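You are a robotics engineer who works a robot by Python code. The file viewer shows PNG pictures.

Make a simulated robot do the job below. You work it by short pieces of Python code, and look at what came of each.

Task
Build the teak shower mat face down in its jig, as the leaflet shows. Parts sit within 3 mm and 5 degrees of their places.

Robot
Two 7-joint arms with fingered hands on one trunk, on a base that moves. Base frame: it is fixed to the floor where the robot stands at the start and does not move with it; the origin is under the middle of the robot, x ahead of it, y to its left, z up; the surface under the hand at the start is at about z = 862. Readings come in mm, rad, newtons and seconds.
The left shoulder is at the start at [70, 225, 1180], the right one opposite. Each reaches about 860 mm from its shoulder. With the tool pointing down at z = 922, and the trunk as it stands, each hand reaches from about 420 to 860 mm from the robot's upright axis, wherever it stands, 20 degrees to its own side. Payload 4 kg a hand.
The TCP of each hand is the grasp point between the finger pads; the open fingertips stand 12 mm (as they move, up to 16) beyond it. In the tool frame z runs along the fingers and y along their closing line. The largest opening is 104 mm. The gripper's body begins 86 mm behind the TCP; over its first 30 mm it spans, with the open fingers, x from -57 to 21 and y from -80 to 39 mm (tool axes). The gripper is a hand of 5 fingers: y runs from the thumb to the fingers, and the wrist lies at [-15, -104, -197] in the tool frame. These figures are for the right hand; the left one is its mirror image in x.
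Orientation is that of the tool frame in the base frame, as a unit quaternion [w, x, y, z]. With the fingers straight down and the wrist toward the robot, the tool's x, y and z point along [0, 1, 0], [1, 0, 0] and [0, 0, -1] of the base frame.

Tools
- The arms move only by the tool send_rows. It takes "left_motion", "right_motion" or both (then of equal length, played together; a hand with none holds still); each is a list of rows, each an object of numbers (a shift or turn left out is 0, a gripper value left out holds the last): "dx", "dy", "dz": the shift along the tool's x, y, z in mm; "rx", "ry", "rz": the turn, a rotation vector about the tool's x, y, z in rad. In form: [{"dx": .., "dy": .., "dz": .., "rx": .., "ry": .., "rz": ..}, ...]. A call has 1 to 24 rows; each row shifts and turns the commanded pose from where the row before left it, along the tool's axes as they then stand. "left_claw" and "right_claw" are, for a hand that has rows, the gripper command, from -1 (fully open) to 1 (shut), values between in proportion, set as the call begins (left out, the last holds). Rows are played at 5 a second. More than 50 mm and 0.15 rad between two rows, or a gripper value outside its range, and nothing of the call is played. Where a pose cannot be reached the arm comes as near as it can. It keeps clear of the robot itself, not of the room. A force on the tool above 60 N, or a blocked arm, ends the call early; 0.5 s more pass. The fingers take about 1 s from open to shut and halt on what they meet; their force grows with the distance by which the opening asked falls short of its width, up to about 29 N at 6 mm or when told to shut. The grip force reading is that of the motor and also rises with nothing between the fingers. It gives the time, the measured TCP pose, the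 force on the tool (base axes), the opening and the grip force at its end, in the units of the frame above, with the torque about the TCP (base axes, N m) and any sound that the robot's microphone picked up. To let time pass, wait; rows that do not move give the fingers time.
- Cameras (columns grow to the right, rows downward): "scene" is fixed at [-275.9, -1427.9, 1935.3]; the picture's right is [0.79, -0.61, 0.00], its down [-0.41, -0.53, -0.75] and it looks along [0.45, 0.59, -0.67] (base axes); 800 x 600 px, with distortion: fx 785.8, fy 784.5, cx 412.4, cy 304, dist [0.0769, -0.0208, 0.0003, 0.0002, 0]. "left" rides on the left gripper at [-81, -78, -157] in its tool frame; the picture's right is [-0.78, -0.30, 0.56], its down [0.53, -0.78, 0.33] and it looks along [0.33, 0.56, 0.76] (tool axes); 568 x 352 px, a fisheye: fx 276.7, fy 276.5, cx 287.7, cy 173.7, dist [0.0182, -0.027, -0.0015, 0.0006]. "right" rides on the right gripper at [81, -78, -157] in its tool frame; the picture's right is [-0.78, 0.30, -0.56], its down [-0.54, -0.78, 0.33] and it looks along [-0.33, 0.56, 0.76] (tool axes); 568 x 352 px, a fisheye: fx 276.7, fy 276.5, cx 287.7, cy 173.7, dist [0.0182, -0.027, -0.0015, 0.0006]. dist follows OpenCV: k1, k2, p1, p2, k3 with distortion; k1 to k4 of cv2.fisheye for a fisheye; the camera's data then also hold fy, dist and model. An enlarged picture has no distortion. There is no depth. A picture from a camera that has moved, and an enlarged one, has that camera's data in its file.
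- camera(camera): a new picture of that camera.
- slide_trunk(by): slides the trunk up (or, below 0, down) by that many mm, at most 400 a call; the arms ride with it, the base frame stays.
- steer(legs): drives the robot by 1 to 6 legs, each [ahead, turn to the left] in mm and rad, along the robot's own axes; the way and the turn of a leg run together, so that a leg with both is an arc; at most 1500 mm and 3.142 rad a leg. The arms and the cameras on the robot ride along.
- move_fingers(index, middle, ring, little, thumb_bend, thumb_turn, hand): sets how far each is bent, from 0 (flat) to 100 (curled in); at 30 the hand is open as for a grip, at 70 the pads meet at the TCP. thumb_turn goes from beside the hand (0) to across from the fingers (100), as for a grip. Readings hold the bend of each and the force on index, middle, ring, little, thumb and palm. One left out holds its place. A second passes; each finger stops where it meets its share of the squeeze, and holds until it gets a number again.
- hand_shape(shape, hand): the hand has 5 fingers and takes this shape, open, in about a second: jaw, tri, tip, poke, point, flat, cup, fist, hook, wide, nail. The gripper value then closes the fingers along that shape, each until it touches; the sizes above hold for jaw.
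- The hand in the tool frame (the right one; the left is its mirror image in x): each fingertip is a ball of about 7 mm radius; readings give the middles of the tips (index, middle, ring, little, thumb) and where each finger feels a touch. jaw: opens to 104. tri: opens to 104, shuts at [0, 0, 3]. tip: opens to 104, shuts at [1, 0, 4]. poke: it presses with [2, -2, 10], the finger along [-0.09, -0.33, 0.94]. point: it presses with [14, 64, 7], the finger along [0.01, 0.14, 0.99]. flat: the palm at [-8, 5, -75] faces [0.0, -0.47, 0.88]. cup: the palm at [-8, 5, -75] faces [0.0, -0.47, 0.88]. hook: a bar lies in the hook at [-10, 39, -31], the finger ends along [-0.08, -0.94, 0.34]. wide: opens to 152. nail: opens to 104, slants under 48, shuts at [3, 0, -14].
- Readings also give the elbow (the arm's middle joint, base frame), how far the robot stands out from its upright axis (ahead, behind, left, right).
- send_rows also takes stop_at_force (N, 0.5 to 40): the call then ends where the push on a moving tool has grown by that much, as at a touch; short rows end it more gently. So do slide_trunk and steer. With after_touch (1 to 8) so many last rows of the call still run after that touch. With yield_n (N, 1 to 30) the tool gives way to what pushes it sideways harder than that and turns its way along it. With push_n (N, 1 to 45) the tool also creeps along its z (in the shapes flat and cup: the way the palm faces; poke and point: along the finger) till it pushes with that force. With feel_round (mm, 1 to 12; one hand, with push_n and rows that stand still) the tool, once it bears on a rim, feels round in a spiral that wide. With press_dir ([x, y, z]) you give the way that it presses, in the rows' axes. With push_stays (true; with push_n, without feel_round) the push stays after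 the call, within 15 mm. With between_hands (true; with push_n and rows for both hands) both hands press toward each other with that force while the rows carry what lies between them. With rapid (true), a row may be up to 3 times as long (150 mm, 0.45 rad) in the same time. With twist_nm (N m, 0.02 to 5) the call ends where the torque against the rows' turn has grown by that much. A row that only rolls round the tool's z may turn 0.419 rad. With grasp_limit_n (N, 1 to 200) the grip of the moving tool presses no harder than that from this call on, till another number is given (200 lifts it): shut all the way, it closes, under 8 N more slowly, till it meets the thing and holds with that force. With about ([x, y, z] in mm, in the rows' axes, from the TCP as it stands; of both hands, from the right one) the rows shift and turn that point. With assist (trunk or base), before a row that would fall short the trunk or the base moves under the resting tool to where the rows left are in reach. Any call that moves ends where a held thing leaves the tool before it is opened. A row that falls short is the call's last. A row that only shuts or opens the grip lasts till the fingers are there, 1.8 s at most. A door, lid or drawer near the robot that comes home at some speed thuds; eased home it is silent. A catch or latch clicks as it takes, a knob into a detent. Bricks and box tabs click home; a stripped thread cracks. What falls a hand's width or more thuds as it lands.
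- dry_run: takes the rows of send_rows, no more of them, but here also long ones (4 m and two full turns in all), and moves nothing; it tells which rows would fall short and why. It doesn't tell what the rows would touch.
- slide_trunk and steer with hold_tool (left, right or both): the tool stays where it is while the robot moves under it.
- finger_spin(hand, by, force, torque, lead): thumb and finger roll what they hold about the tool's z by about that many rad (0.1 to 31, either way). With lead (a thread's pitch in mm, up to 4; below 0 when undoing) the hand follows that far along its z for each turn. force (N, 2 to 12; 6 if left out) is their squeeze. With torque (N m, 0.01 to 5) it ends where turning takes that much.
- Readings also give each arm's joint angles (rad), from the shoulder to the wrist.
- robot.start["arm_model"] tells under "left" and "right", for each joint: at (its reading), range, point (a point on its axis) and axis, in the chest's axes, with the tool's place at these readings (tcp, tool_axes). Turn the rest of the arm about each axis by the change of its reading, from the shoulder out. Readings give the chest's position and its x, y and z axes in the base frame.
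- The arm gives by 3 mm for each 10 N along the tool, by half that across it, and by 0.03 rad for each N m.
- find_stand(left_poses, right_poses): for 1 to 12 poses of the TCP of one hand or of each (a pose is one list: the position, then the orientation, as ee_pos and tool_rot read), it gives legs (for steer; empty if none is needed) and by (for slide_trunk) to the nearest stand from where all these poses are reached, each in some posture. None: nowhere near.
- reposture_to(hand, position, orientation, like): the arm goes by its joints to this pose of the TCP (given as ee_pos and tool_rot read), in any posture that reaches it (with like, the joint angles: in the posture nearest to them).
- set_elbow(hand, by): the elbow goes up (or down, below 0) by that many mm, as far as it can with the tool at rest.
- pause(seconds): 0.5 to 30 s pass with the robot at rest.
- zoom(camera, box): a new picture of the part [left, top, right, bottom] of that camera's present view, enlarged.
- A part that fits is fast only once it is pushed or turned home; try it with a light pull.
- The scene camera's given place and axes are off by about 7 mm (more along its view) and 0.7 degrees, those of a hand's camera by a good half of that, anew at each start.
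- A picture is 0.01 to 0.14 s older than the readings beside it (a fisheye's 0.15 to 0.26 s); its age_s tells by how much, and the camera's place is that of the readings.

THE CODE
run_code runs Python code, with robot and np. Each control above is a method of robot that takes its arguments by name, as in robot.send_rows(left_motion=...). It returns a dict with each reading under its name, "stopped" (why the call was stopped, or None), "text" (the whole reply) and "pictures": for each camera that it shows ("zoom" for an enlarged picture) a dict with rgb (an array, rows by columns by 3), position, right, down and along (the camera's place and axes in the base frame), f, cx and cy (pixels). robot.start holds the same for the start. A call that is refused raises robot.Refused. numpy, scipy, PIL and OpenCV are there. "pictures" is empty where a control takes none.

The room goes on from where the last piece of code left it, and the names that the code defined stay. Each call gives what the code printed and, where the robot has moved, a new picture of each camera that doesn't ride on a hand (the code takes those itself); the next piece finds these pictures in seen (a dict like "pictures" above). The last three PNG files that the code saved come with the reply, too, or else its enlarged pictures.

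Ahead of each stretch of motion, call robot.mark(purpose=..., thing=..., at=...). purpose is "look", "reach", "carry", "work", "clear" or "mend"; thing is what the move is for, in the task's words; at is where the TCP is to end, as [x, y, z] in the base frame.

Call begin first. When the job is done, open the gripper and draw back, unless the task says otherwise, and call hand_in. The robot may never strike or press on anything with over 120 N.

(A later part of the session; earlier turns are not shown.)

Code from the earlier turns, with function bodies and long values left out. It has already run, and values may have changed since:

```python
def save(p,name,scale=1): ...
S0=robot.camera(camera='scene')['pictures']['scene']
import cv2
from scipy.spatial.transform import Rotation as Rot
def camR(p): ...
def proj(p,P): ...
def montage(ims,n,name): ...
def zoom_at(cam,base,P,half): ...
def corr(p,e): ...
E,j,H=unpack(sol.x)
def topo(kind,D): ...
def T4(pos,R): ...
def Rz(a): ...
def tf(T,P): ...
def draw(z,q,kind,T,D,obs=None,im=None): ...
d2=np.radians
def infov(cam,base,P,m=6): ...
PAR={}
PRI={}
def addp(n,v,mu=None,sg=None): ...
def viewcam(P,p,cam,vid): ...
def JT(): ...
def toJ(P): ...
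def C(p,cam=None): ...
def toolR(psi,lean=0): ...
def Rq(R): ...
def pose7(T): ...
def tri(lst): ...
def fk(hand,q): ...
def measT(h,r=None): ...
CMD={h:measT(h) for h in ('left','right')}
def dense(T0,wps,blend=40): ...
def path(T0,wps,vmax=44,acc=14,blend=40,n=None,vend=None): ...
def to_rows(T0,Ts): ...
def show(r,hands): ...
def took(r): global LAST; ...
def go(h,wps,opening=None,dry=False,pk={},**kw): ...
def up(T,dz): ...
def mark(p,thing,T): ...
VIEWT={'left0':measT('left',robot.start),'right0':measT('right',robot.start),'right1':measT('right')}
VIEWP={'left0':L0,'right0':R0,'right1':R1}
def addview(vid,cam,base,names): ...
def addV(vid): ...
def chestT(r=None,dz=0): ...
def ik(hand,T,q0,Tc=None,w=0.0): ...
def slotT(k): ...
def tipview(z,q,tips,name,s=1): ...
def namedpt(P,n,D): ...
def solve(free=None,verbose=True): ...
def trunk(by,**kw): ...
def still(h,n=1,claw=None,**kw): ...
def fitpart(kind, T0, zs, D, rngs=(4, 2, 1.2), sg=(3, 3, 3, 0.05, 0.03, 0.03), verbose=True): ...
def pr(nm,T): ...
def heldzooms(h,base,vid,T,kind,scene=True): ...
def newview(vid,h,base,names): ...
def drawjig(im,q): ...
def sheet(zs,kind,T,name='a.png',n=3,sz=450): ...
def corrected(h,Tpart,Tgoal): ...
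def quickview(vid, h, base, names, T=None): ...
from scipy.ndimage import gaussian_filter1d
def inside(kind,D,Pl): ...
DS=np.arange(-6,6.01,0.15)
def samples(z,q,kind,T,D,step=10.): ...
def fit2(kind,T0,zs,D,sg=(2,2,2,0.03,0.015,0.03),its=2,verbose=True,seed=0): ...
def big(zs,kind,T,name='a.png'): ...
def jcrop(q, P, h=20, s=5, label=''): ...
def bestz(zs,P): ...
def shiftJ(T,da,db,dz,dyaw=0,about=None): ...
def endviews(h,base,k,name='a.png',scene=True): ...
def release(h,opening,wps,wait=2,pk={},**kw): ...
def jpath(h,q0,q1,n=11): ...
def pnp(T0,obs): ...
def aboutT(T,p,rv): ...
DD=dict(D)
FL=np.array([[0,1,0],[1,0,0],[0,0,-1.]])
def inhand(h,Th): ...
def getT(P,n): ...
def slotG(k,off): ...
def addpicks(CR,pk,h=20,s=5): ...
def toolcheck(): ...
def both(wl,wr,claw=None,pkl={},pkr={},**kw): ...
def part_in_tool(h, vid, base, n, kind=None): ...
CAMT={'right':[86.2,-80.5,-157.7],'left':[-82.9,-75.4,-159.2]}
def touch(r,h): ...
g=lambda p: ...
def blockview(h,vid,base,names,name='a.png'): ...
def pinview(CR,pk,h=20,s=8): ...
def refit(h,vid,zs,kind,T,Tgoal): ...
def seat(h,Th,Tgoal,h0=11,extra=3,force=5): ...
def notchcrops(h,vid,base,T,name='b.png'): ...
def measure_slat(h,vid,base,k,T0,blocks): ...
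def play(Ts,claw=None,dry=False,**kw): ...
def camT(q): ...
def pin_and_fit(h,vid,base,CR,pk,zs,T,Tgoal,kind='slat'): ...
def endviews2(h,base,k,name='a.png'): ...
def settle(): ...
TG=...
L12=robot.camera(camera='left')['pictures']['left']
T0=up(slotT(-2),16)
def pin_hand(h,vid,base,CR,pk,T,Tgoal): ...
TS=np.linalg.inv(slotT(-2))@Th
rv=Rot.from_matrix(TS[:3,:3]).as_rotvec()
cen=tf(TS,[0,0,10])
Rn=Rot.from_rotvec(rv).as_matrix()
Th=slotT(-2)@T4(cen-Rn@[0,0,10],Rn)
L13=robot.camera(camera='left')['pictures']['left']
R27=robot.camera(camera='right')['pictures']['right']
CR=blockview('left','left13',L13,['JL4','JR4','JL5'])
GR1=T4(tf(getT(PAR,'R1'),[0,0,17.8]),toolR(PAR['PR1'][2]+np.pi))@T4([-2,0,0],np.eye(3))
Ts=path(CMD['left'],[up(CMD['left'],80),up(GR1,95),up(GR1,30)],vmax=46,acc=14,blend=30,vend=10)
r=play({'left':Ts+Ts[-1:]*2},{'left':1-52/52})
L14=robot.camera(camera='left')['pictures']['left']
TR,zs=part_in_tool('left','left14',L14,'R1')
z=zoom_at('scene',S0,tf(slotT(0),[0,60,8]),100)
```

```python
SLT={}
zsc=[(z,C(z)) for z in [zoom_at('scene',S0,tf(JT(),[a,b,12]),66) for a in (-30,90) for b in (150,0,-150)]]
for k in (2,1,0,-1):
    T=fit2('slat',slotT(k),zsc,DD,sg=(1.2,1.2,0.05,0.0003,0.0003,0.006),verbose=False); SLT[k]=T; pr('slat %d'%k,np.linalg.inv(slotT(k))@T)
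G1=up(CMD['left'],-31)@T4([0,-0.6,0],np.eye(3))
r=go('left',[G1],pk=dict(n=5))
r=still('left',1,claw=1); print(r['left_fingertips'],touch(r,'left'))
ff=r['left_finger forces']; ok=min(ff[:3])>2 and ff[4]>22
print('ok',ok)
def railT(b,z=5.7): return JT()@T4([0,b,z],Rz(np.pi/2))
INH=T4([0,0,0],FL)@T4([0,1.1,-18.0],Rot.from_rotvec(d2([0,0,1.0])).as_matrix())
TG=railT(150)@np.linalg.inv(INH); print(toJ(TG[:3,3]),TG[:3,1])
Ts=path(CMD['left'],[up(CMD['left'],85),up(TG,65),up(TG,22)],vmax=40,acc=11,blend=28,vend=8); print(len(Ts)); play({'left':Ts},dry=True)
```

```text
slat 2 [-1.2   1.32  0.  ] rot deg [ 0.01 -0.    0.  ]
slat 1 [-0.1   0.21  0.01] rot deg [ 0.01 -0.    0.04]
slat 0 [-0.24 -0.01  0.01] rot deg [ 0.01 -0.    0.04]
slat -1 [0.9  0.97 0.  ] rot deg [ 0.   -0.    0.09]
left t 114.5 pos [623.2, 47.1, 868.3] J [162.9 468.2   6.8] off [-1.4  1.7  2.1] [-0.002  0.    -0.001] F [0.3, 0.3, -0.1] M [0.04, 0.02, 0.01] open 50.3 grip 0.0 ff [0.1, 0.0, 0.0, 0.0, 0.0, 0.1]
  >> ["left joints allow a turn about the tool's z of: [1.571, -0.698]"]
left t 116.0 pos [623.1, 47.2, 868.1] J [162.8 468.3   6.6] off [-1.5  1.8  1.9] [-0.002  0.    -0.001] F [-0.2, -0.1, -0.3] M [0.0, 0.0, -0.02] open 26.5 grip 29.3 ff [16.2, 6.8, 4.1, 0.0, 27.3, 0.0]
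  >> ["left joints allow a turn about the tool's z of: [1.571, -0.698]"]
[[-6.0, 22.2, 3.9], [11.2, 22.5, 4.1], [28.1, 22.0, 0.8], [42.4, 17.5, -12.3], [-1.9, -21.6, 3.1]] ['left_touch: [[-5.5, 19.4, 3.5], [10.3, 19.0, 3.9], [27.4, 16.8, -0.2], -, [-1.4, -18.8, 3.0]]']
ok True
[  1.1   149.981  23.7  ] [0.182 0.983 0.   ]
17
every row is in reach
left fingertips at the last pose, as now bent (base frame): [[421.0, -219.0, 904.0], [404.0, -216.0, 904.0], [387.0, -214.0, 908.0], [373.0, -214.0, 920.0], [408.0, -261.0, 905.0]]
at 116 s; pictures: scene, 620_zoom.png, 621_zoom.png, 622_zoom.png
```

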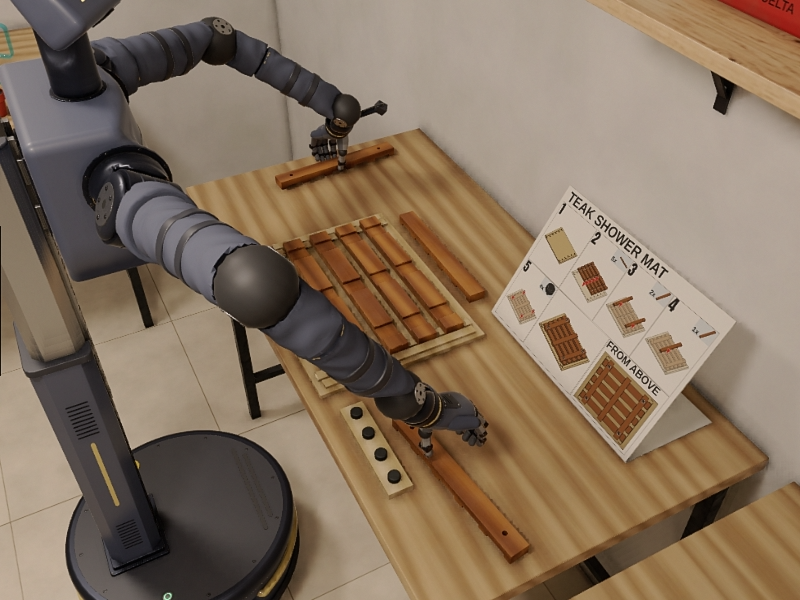

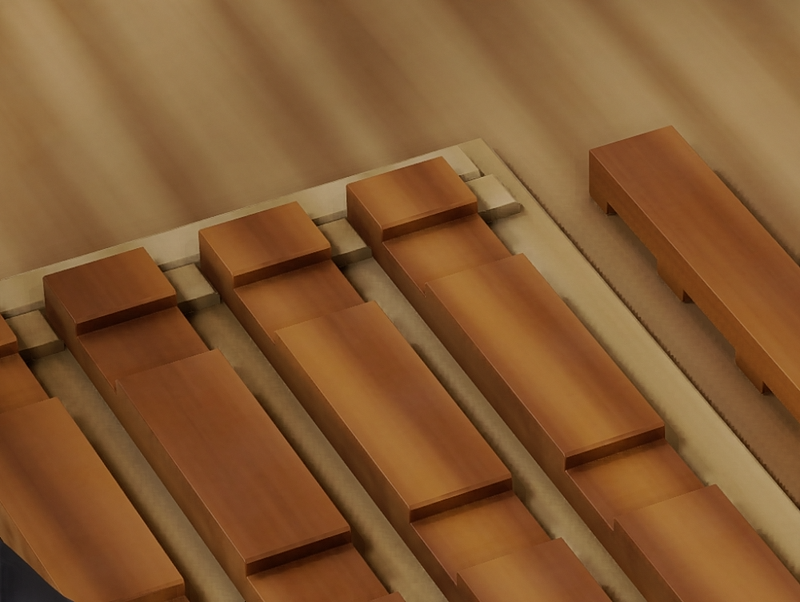

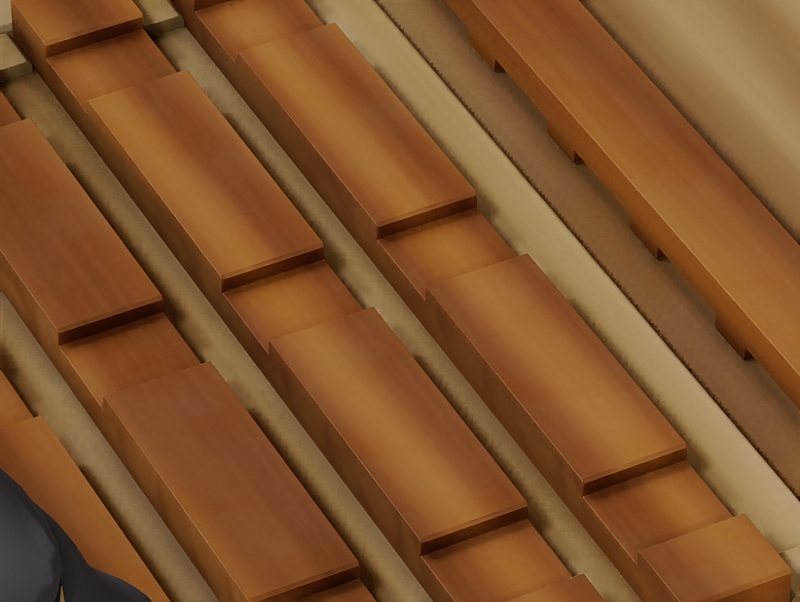

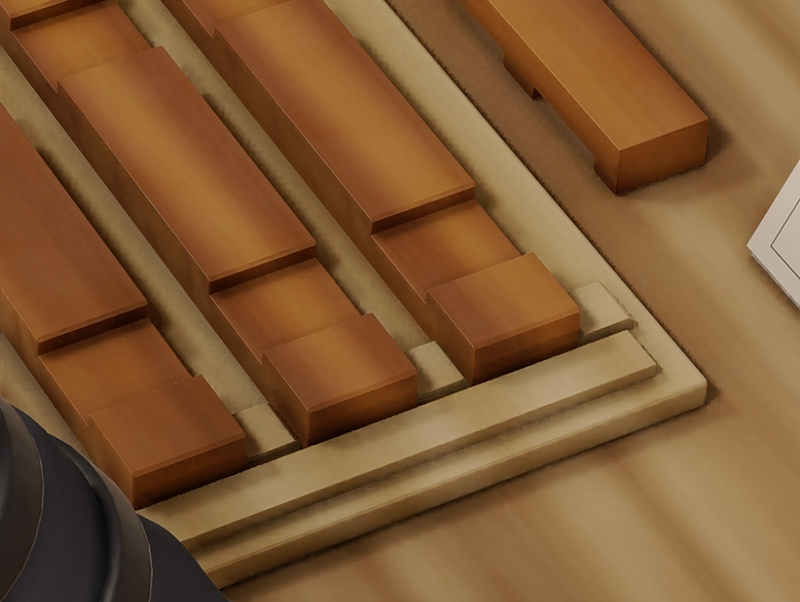

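```python
mark('carry','end rail',TG)
r=play({'left':Ts+Ts[-1:]*2}); print(r['left_fingertips'],touch(r,'left'),r['left_joint angles'],r['left_elbow'])
L15=robot.camera(camera='left')['pictures']['left']; save(L15,'c.png',2)
CR=blockview('left','left15',L15,['JL0','JL1','JL2','JL3'])
T0=up(railT(150),22)
zs=heldzooms('left',L15,'left15',T0,'rail')
Th=fit2('rail',T0,zs,DD,sg=(2,2,2,0.015,0.02,0.015),its=3); pr('off goal (x=+b, y=-a)',np.linalg.inv(railT(150))@Th); pr('in hand',inhand('left',Th))
sheet(zs,'rail',Th,'b.png',n=3,sz=500)
```

```text
left t 119.9 pos [411.7, -238.8, 907.9] J [  1.3 151.4  46.4] off [0.5 1.4 0.7] [-0.    -0.002 -0.002] F [-0.9, 0.1, -1.9] M [0.01, 0.0, -0.03] open 24.9 grip 28.6 ff [16.0, 7.7, 4.9, 0.0, 28.6, 0.0]
  >> ["left joints allow a turn about the tool's z of: [2.618, -3.316]"]
[[-5.4, 22.1, 4.4], [10.8, 23.0, 4.7], [28.0, 21.2, 1.0], [42.4, 17.5, -12.3], [0.2, -21.6, 2.8]] ['left_touch: [[-6.3, 18.1, 4.2], [11.2, 18.1, 4.7], [27.1, 16.9, -0.4], -, [0.8, -17.2, 3.2]]'] [1.517, 0.098, -2.066, 1.58, -1.679, 1.716, -0.059] [388.4, -68.0, 1255.0]
fit2 n 251 score 0.35 x [ 0.419  0.525  0.747 -0.005  0.012  0.009]
off goal (x=+b, y=-a) [ 0.42  0.53 22.75] rot deg [-0.31  0.67  0.54]
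in hand [ -1.05   1.86 -17.96] rot deg [-0.2   0.68  1.63]
at 120 s; pictures: scene, c.png, a.png, b.png
```

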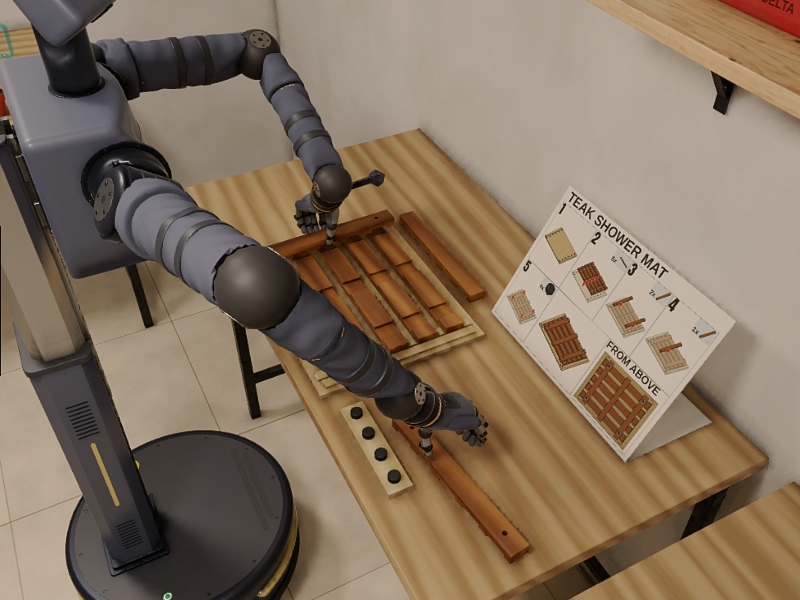

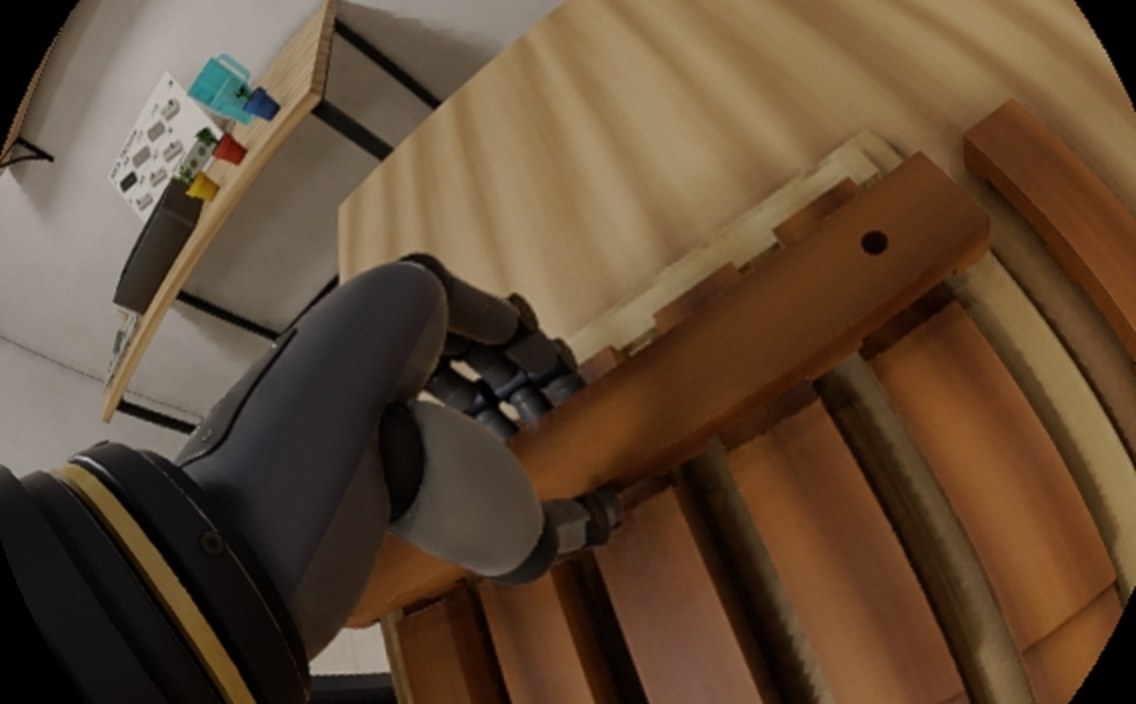

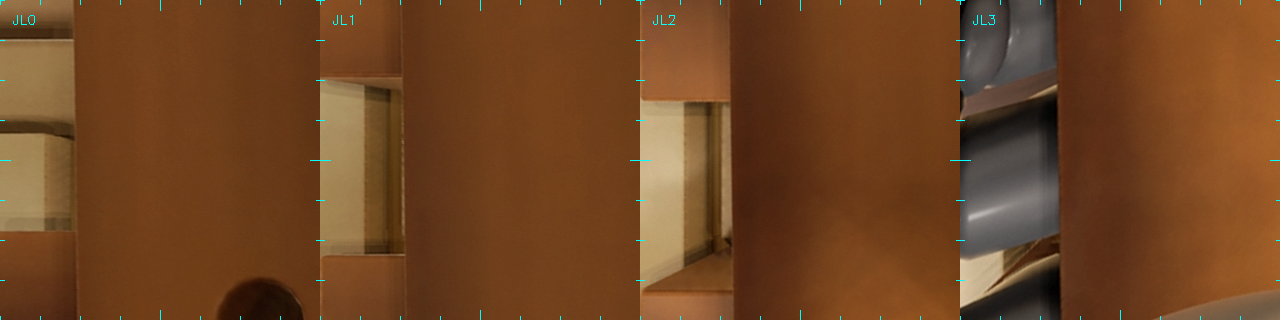

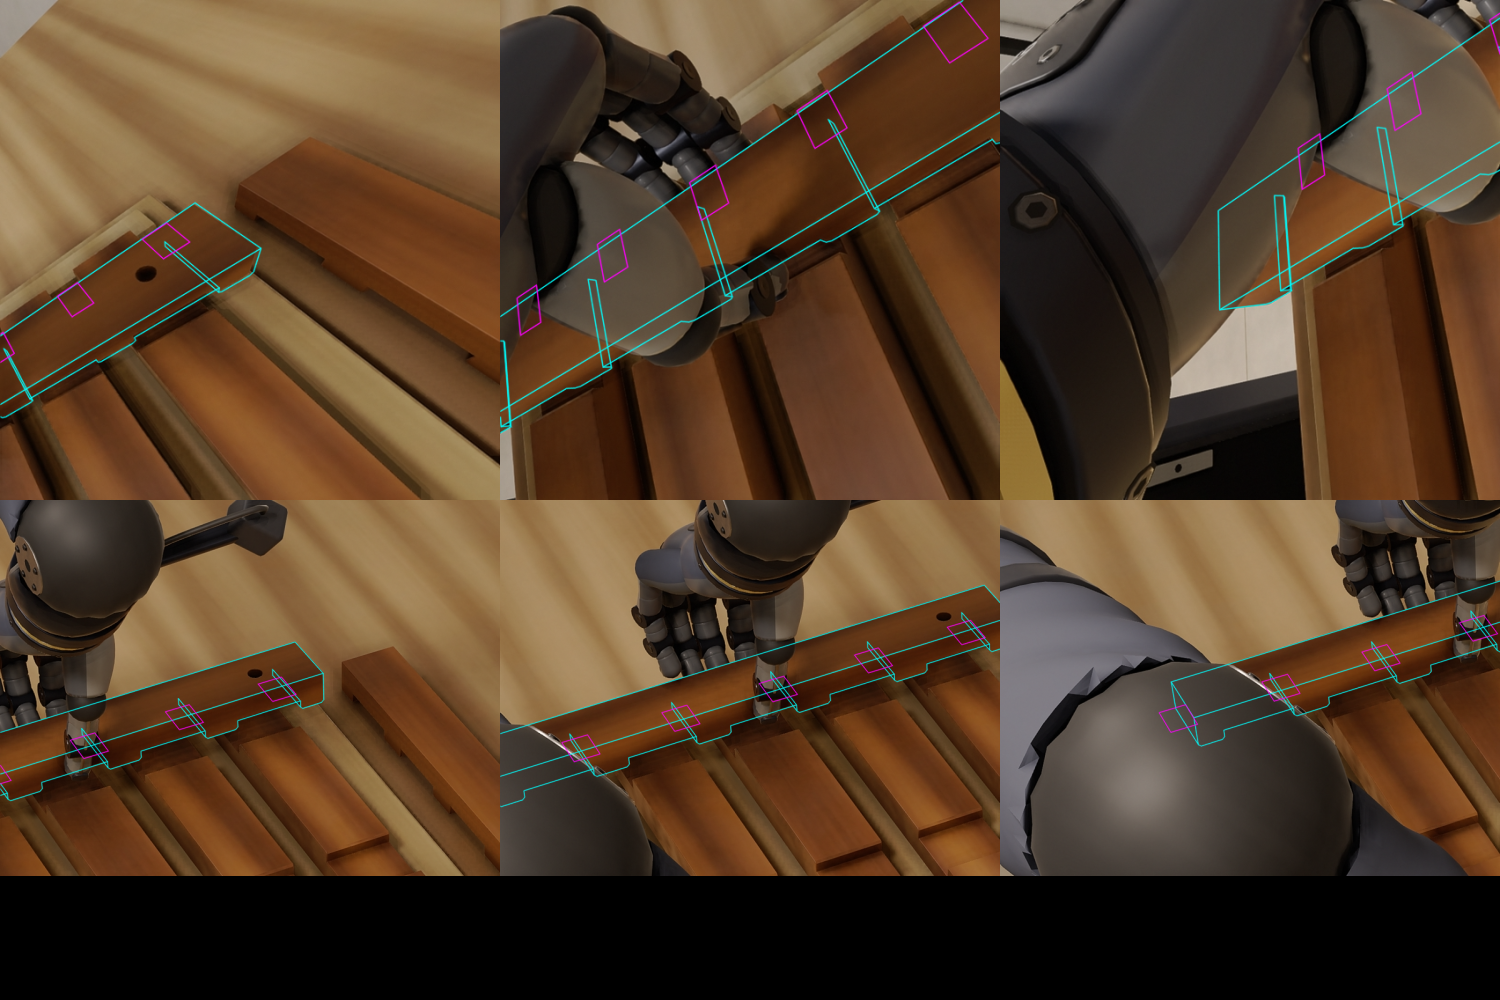

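```python
def partmask(q,kind,T,shape,grow=6):
    V,ed,faces=topo(kind,DD); W=tf(T,V); m=np.zeros(shape[:2],np.uint8)
    if ((W-q['position'])@camR(q)[2]).min()<10: 
        return m
    uv=proj(q,W); cv2.fillConvexPoly(m,cv2.convexHull(np.round(np.clip(uv,-2e4,2e4)).astype(np.int32)),1)
    return cv2.dilate(m,np.ones((2*grow+1,2*grow+1),np.uint8))
def fit_body(members,zs,occl=(),sg=(2,2,1.5,0.003,0.003,0.003),about=None,its=2,seed=0):
    # members: [(kind,T)] moved as one body; returns the world transform M that best explains the pictures
    rs=np.random.RandomState(seed); sg=np.array(sg,float); xt=np.zeros(6); c=np.asarray(about,float)
    mk=lambda x:T4(c+x[:3]-Rot.from_rotvec(x[3:]).as_matrix()@c,Rot.from_rotvec(x[3:]).as_matrix())
    for it in range(its):
        J=[];SC=[];Wt=[]
        for z,q in zs:
            m=sum([partmask(q,k,T,z['rgb'].shape) for k,T in occl],np.zeros(z['rgb'].shape[:2],np.uint8))
            for kind,T in members:
                T=mk(xt)@T; R=T[:3,:3]
                for j,sc,wt,uv in samples(z,q,kind,T,DD):
                    if m[int(uv[1]),int(uv[0])]: continue
                    nn=R@j[:3]; J.append(np.r_[nn,R@j[3:]+np.cross(T[:3,3]-c,nn)]); SC.append(sc); Wt.append(wt)
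        J=np.array(J);SC=np.array(SC);Wt=np.array(Wt); ar=np.arange(len(J))[None]
        def score(X,M):
            d=np.clip((X@J.T-DS[0])/0.15,0,len(DS)-1.001); i=d.astype(int); f=d-i
            return ((M[ar,i]*(1-f)+M[ar,i+1]*f)*Wt).sum(1)-0.5*(((X+xt)/sg)**2).sum(1)*1.5
        best=[]
        for tr in range(3):
            mu=np.zeros(6); Cv=np.diag((sg*(0.8 if it==0 else 0.3))**2)
            for sm in np.r_[np.linspace(7 if it==0 else 3,0.5,16),[0.5]*6]:
                M=gaussian_filter1d(SC,sm,axis=1); X=rs.multivariate_normal(mu,Cv,600); el=X[np.argsort(-score(X,M))[:60]]
                Cv=0.4*Cv+0.6*(np.cov(el.T)+np.outer(el.mean(0)-mu,el.mean(0)-mu)); mu=el.mean(0)
            best.append((score(mu[None],M)[0],mu))
        best.sort(key=lambda b:-b[0]); xt=xt+best[0][1]
    print('body n',len(J),'score %.2f'%(best[0][0]/Wt.sum()),'shift J',JT()[:3,:3].T@xt[:3],'rot',JT()[:3,:3].T@xt[3:]); return mk(xt)
def movecam(q,M):
    Tc=np.linalg.inv(M)@camT(q); q=dict(q); q['position']=Tc[:3,3]; q['right'],q['down'],q['along']=Tc[:3,:3].T; return q
SLT[-2]=slotT(-2)
def strip(q,z,a0,a1,b0,b1,s=4,gain=1.5):
    # rectified strip: right = +a, up = +b
    A,B=np.meshgrid(np.arange(a0,a1,1/s),np.arange(b1,b0,-1/s)); W=tf(JT(),np.stack([A,B,np.full_like(A,z)],-1).reshape(-1,3)).reshape(A.shape+(3,))
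    uv=proj(q,W).astype(np.float32); im=cv2.remap(np.ascontiguousarray(q['rgb']),uv[...,0],uv[...,1],cv2.INTER_CUBIC)
    return np.clip(im*float(gain),0,255).astype(np.uint8)
zh=[a for a in zs if a[0]['cam']=='left']
for a in (100,0,-100):
    P=tf(JT(),[a,115,19])
    if infov('left',corr(L15,E['left']),P): z=zoom_at('left',corr(L15,E['left']),P,70); zh.append((z,viewcam(PAR,z,'left','left15')))
M=fit_body([('slat',SLT[k]) for k in SLT]+[('rail',getT(PAR,'M'))],zh,occl=[('rail',Th)],about=zh[0][1]['position'])
zs2=[(z,movecam(q,M)) for z,q in zh[:3]]+[a for a in zs if a[0]['cam']=='scene']
Th2=fit2('rail',Th,zs2,DD,sg=(1.5,1.5,1.5,0.01,0.02,0.01)); pr('off goal (x=+b, y=-a)',np.linalg.inv(railT(150))@Th2)
Th3=fit2('rail',Th2,zs2[:3],DD,sg=(1.5,1.5,1.5,0.01,0.02,0.01)); pr('hand only',np.linalg.inv(railT(150))@Th3)
z=zoom_at('scene',S0,tf(Th,[-18,-92,5]),22); save(z,'a.png')
ims=[]
for z,q in zh[3:5]:
    q=movecam(q,M); im=None
    for k in SLT: im=draw(z,q,'slat',SLT[k],DD,im=im)
    ims.append(im)
montage(ims,2,'b.png');
```

```text
body n 325 score 0.50 shift J [0.081 0.87  0.015] rot [-0.002  0.005 -0.001]
fit2 n 251 score 0.37 x [-0.383  0.042  0.296 -0.001  0.    -0.001]
off goal (x=+b, y=-a) [ 0.04  0.57 23.05] rot deg [-0.34  0.68  0.5 ]
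fit2 n 95 score 0.26 x [-0.067 -0.425 -1.031 -0.001  0.005  0.004]
hand only [-0.04  0.13 22.02] rot deg [-0.42  0.97  0.72]
at 120 s; pictures: a.png, b.png
```

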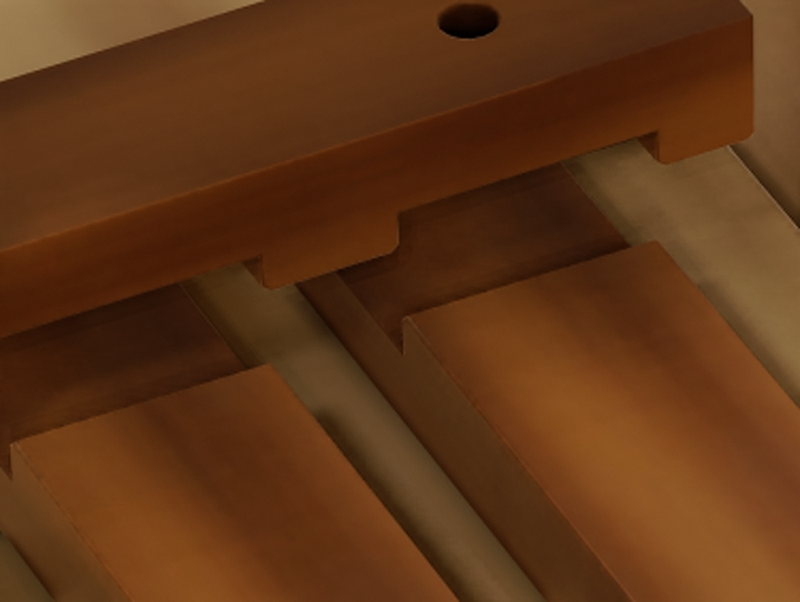

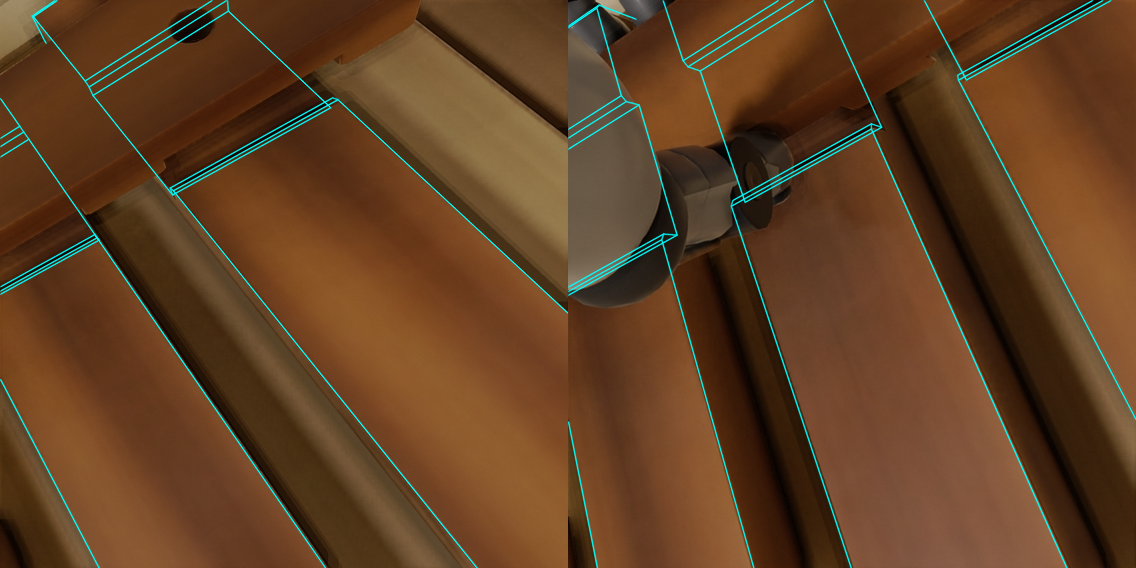

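```python
def noroll(T,Tgoal):
    TS=np.linalg.inv(Tgoal)@T; rv=Rot.from_matrix(TS[:3,:3]).as_rotvec(); rv[1]=0
    cen=tf(TS,[0,0,12]); Rn=Rot.from_rotvec(rv).as_matrix(); return Tgoal@T4(cen-Rn@[0,0,12],Rn)
GOAL=shiftJ(railT(150.6),-0.1,0,0)
Tu=railT(150)@T4([0.0,0.4,22.6],Rot.from_rotvec(d2([-0.37,0.8,0.58])).as_matrix()); Tu=noroll(Tu,GOAL)
T1=corrected('left',Tu,up(GOAL,8.0))
Ts=path(CMD['left'],[up(T1,5),T1],n=5,blend=3)
r=play({'left':Ts+Ts[-1:]*2}); print(touch(r,'left'))
L16=robot.camera(camera='left')['pictures']['left']
def measure_rail(h,vid,base,T0,GOAL,others,bs,use_scene=True):
    VIEWT[vid]=measT(h); VIEWP[vid]=base; q0=corr(base,E[h]); d=camR(base)@(tf(measT(h),CAMT[h])-q0['position'])
    addp('V'+vid,np.r_[d,0,0,0],None,[1,1,0.8,0.0015,0.0015,0.0015])
    zs=heldzooms(h,base,vid,T0,'rail',scene=use_scene); zh=[a for a in zs if a[0]['cam']==h]; nh=len(zh)
    for a in (100,0,-100):
        P=tf(JT(),[a,bs,19])
        if infov(h,q0,P): z=zoom_at(h,q0,P,70); zh.append((z,viewcam(PAR,z,h,vid)))
    M=fit_body([('slat',SLT[k]) for k in SLT]+others,zh,occl=[('rail',T0)]+[o for o in others],about=zh[0][1]['position']) if False else fit_body([('slat',SLT[k]) for k in SLT],zh,occl=[('rail',T0)]+list(others),about=zh[0][1]['position'])
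    zs2=[(z,movecam(q,M)) for z,q in zh[:nh]]+[a for a in zs if a[0]['cam']=='scene']
    T=fit2('rail',T0,zs2,DD,sg=(1.8,1.8,1.8,0.012,0.015,0.012),its=3); pr('off goal (x=+b, y=-a)',np.linalg.inv(GOAL)@T)
    T3=fit2('rail',T,zs2[:nh],DD,sg=(1.5,1.5,1.5,0.01,0.015,0.01)); pr('hand only',np.linalg.inv(GOAL)@T3)
    return T,zs2
Th,zs=measure_rail('left','left16',L16,up(GOAL,8),GOAL,[],115)
sheet(zs,'rail',Th,'b.png',n=3,sz=500)
z=zoom_at('scene',S0,tf(Th,[-18,-75,5]),30); save(z,'a.png')
```

```text
left t 121.4 pos [410.2, -240.4, 894.0] J [  0.1 149.6  32.5] off [-1.5 -0.5  1.4] [ 0.001 -0.009  0.001] F [-1.2, -1.3, 0.1] M [0.02, -0.05, 0.05] open 24.8 grip 28.7 ff [17.1, 7.4, 4.7, 0.0, 29.1, 0.1]
  >> ["left joints allow a turn about the tool's z of: [2.793, -3.316]"]
['left_touch: [[-6.1, 17.9, 5.0], [11.0, 17.8, 4.4], [26.7, 17.1, 0.1], -, [1.1, -17.4, 3.1]]']
body n 229 score 0.48 shift J [-1.203 -1.257  0.155] rot [-0.001  0.001 -0.001]
fit2 n 249 score 0.35 x [-0.317  0.4    0.672 -0.008  0.01   0.   ]
off goal (x=+b, y=-a) [-0.32  0.4   8.67] rot deg [-0.44  0.56  0.02]
fit2 n 101 score 0.30 x [ 0.08  -0.113 -0.324 -0.001 -0.     0.001]
hand only [-0.24  0.28  8.35] rot deg [-0.48  0.55  0.05]
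at 121 s; pictures: scene, b.png, a.png
```

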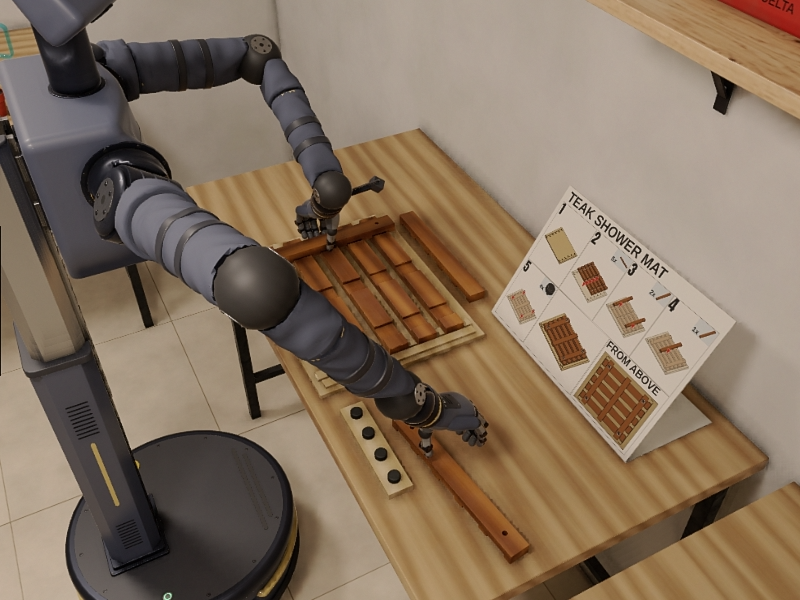

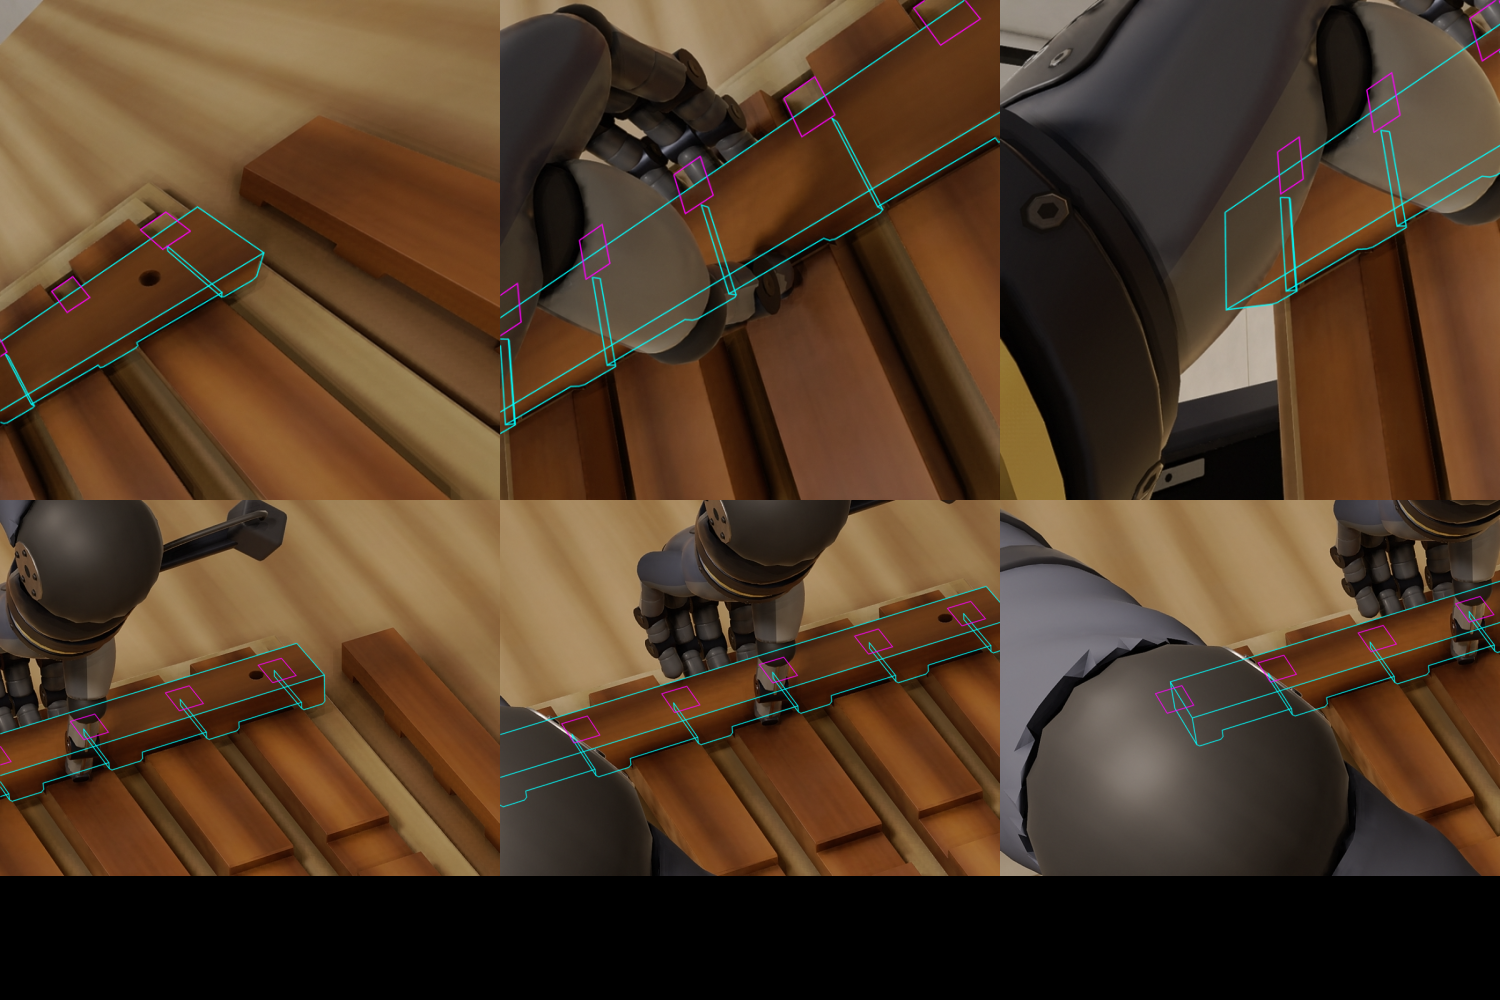

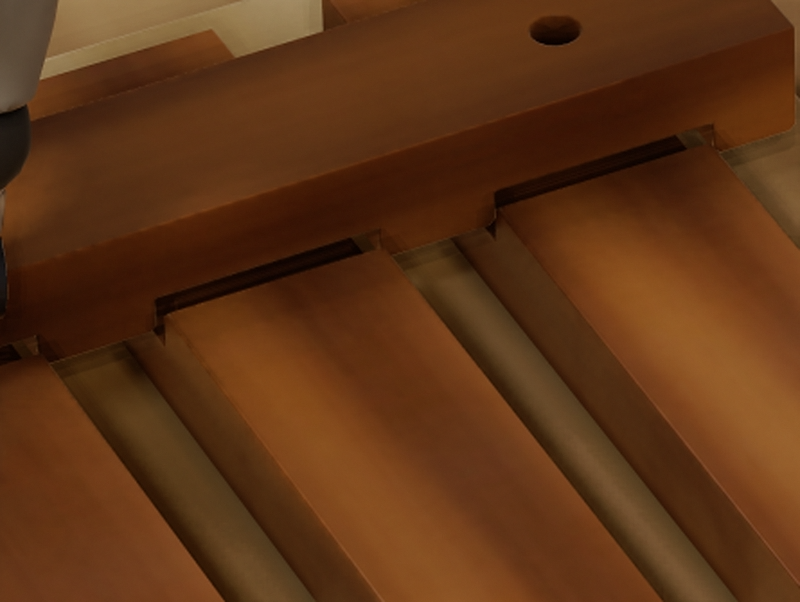

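```python
T1=shiftJ(CMD['left'],0.3,0.25,-2.4)
r=play({'left':[T1]}); print(touch(r,'left'))
Ts=[CMD['left'].copy()]*2+path(CMD['left'],[up(CMD['left'],13)],n=2)
r=play({'left':Ts+Ts[-1:]},{'left':1-46/52})
L17=robot.camera(camera='left')['pictures']['left']
Th,zs=measure_rail('left','left17',L17,up(GOAL,2),GOAL,[],115)
z=zoom_at('scene',S0,tf(Th,[-18,-75,5]),30); save(z,'a.png')
z=zoom_at('scene',S0,tf(Th,[-18,40,5]),30); save(z,'b.png')
```

```text
left t 121.8 pos [410.5, -240.4, 893.8] J [  0.4 149.7  32.3] off [-1.6 -0.7  3.6] [ 0.003 -0.009  0.003] F [-1.5, -1.1, 3.9] M [0.04, -0.03, 0.03] open 24.7 grip 28.6 ff [20.3, 7.7, 4.7, 0.1, 30.0, 0.1]
  >> ["left joints allow a turn about the tool's z of: [2.793, -3.316]"]
['left_touch: [[-5.8, 19.3, 5.8], [10.7, 18.2, 3.3], [27.1, 17.5, -0.4], -, [0.7, -17.8, 3.1]]']
left t 125.0 pos [411.7, -239.0, 903.7] J [  1.4 151.2  42.2] off [-0.4  0.7  0.5] [ 0.001 -0.009  0.001] F [-0.8, -0.5, 0.8] M [0.01, 0.05, -0.02] open 46.2 grip 0.1 ff [0.0, 0.0, 0.1, 0.0, 0.0, 0.1]
  >> ["left joints allow a turn about the tool's z of: [2.618, -3.316]"]
body n 223 score 0.49 shift J [-0.301 -1.679 -0.362] rot [-0.001  0.001 -0.001]
fit2 n 274 score 0.29 x [-0.504  0.801  4.374 -0.006 -0.    -0.004]
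off goal (x=+b, y=-a) [-0.5   0.8   6.37] rot deg [-0.32 -0.01 -0.25]
fit2 n 105 score 0.27 x [-0.612  0.043 -0.45   0.     0.011  0.005]
hand only [-1.12  0.84  5.92] rot deg [-0.31  0.6   0.04]
at 125 s; pictures: scene, a.png, b.png
```

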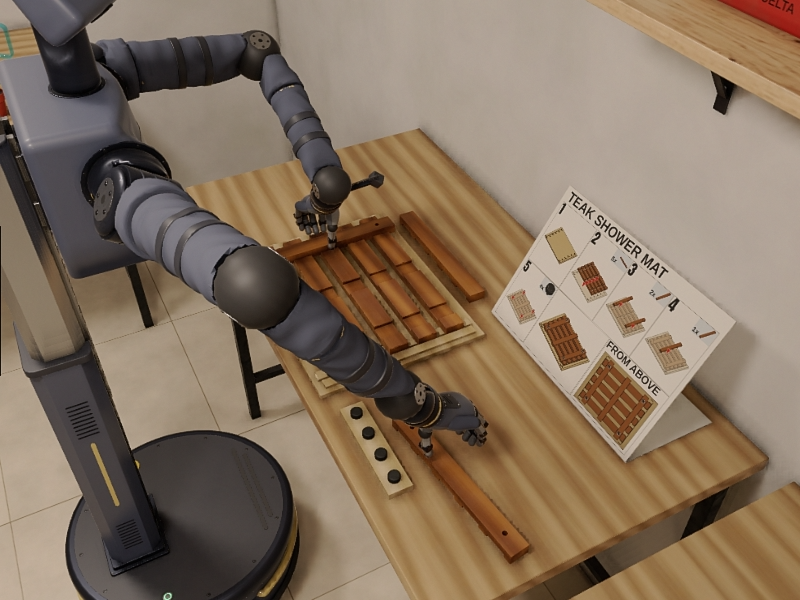

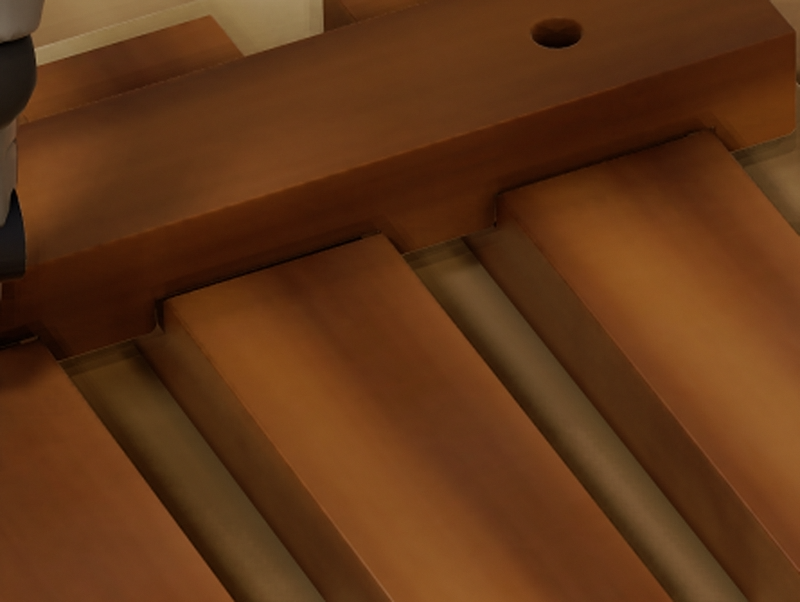

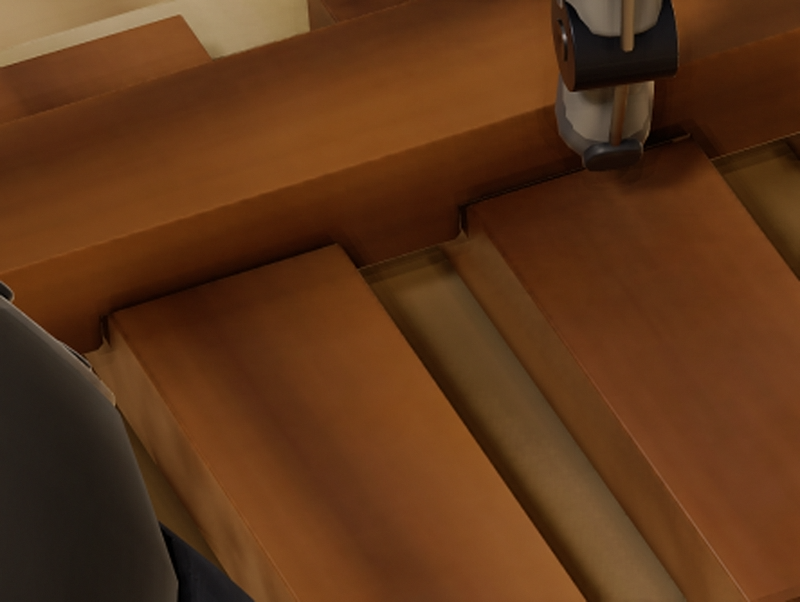

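```python
T1=up(CMD['left'],8)@T4([-3,0,0],np.eye(3))
mark('work','end rail',up(T1,-13))
r=play({'left':[T1]})
r=still('left',1,claw=1); print(r['left_fingertips'])
r=still('left',8,push_n=25); print(touch(r,'left'),r['left_fingertips']); print(r['text'][-700:])
L18=robot.camera(camera='left')['pictures']['left']
z=zoom_at('scene',S0,tf(GOAL,[-18,-75,5]),30); save(z,'a.png')
z=zoom_at('scene',S0,tf(GOAL,[-18,30,5]),30); save(z,'b.png')
```

```text
left t 125.5 pos [413.3, -238.3, 913.4] J [  2.8 152.2  51.9] off [-1.7  1.9  2.2] [ 0.001 -0.007  0.001] F [0.5, -0.3, -0.1] M [0.04, 0.01, -0.02] open 45.8 grip 0.0 ff [0.1, 0.0, 0.0, 0.1, 0.0, 0.0]
  >> ["left joints allow a turn about the tool's z of: [2.618, -3.316]"]
left t 127.6 pos [413.6, -238.3, 913.4] J [  3.1 152.2  51.9] off [-1.4  1.9  2.2] [ 0.001 -0.009  0.001] F [-0.1, 0.5, 0.3] M [0.02, 0.0, -0.01] open 0.0 grip 21.2 ff [0.0, 0.0, 0.1, 0.0, 0.0, 0.1]
  >> ["left joints allow a turn about the tool's z of: [2.618, -3.316]"]
[[-6.1, 4.0, 3.5], [10.4, 3.1, 3.7], [27.3, 4.4, 0.9], [43.2, 6.0, -11.8], [-0.1, -6.7, 2.3]]
left t 129.7 pos [418.2, -241.5, 901.0] J [  8.2 149.8  39.5] off [  3.2  -1.3 -10.2] [ 0.002 -0.021  0.003] F [5.2, -2.8, 26.1] M [0.06, -0.09, -0.04] open 0.0 grip 29.1 ff [0.0, 0.1, 0.0, 0.0, 0.1, 0.0]
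  >> ["left joints allow a turn about the tool's z of: [2.793, -3.491]"]
[] [[-1.7, 3.3, 3.9], [9.4, 2.5, 3.5], [27.3, 4.4, 0.9], [43.2, 6.0, -11.8], [2.8, -0.8, 1.5]]
53.7
right_gripper_force: 0.1
right_shape: jaw
right_bend: [49.0, 49.0, 50.0, 49.0, 49.0, 100.0]
right_finger forces: [0.0, 0.1, 0.1, 0.0, 0.0, 0.0]
right_fingertips: [[6.0, 34.2, 3.8], [-11.3, 33.7, 3.8], [-27.5, 33.5, 0.0], [-42.1, 36.7, -12.1], [0.2, -35.1, 2.4]]
right_joint angles: [-0.613, 1.894, -0.361, 1.709, 1.038, 0.093, 0.712]
right_elbow: [0.4, -792.4, 1351.6]
left joints allow a turn about the tool's z of: [2.793, -3.491]
trunk travel left (down, up): [-778.0, 162.0]
robot x, y, heading: [-45.8, -240.0, -0.175]
stands out: [484.0, 270.0, 308.0, 615.0]
chest position: [-49.2, -234.9, 1282.3]
chest axes: [[0.9846, -0.1751, 0.0014], [0.1751, 0.9846, 0.0008], [-0.0015, -0.0005, 1.0]]
at 130 s; pictures: scene, a.png, b.png
```

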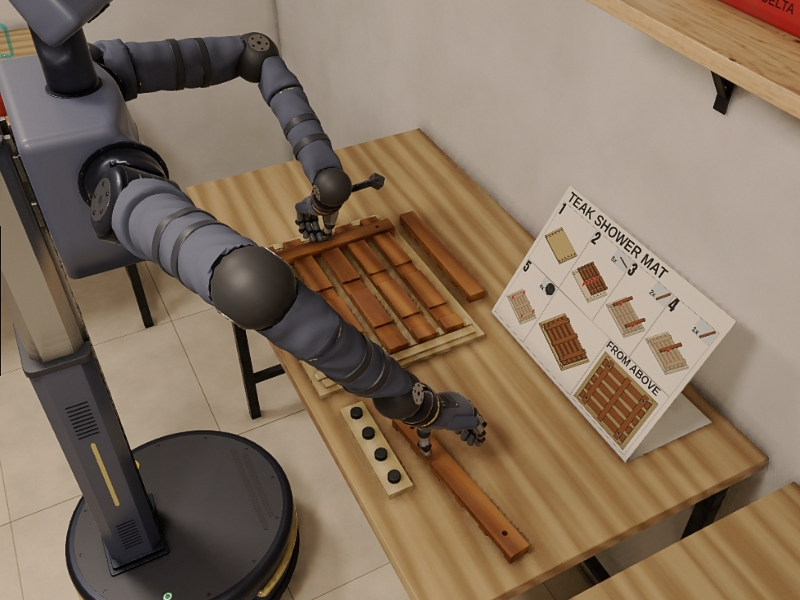

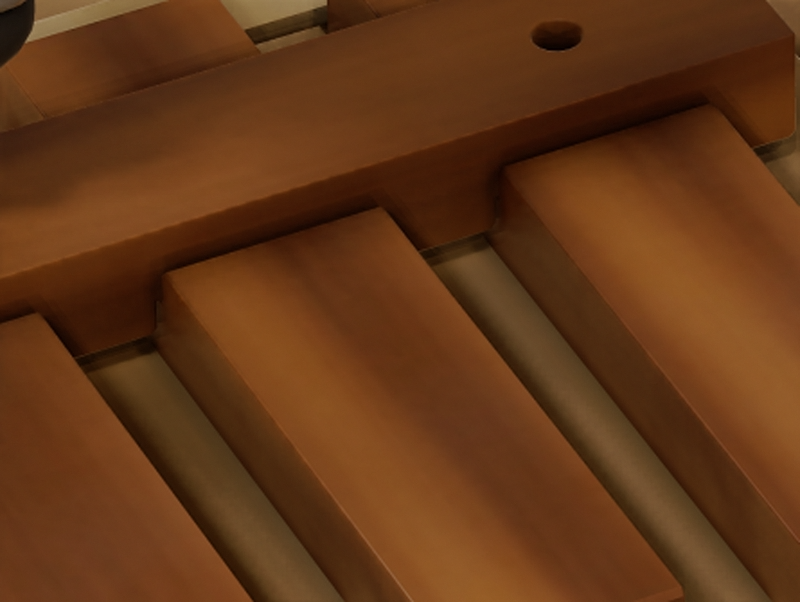

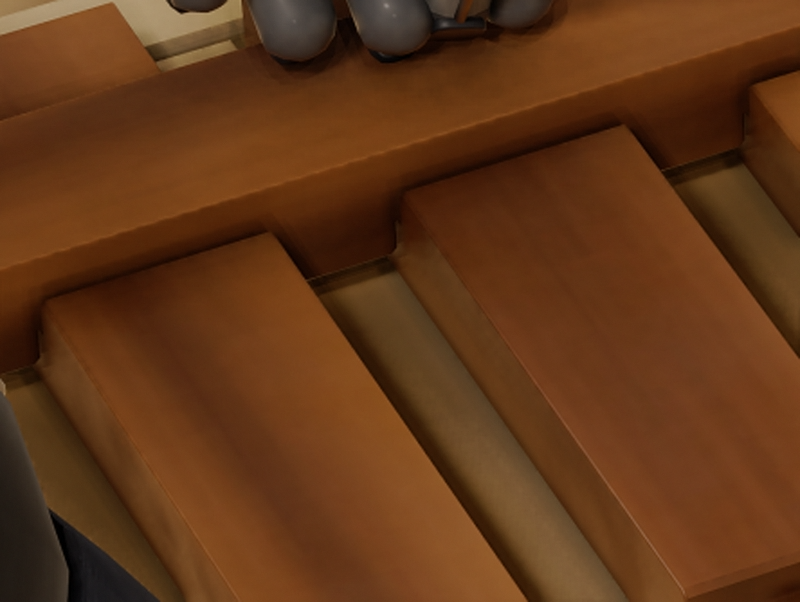

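```python
Th,zs=measure_rail('left','left18',L18,up(GOAL,0.5),GOAL,[],115)
sheet(zs,'rail',Th,'b.png',n=3,sz=500)
z=zoom_at('scene',S0,tf(GOAL,[-18,-140,0]),20); save(z,'a.png')
```

```text
body n 220 score 0.48 shift J [ 2.908 -0.316 -0.521] rot [-0.    -0.003 -0.002]
fit2 n 277 score 0.31 x [ 0.007 -0.025 -0.272 -0.    -0.009 -0.   ]
off goal (x=+b, y=-a) [ 0.01 -0.03  0.23] rot deg [-0.03 -0.5  -0.01]
fit2 n 120 score 0.34 x [ 0.635  0.694 -0.547 -0.001 -0.017  0.001]
hand only [ 0.65  0.67 -0.31] rot deg [-0.07 -1.48  0.06]
at 130 s; pictures: b.png, a.png
```

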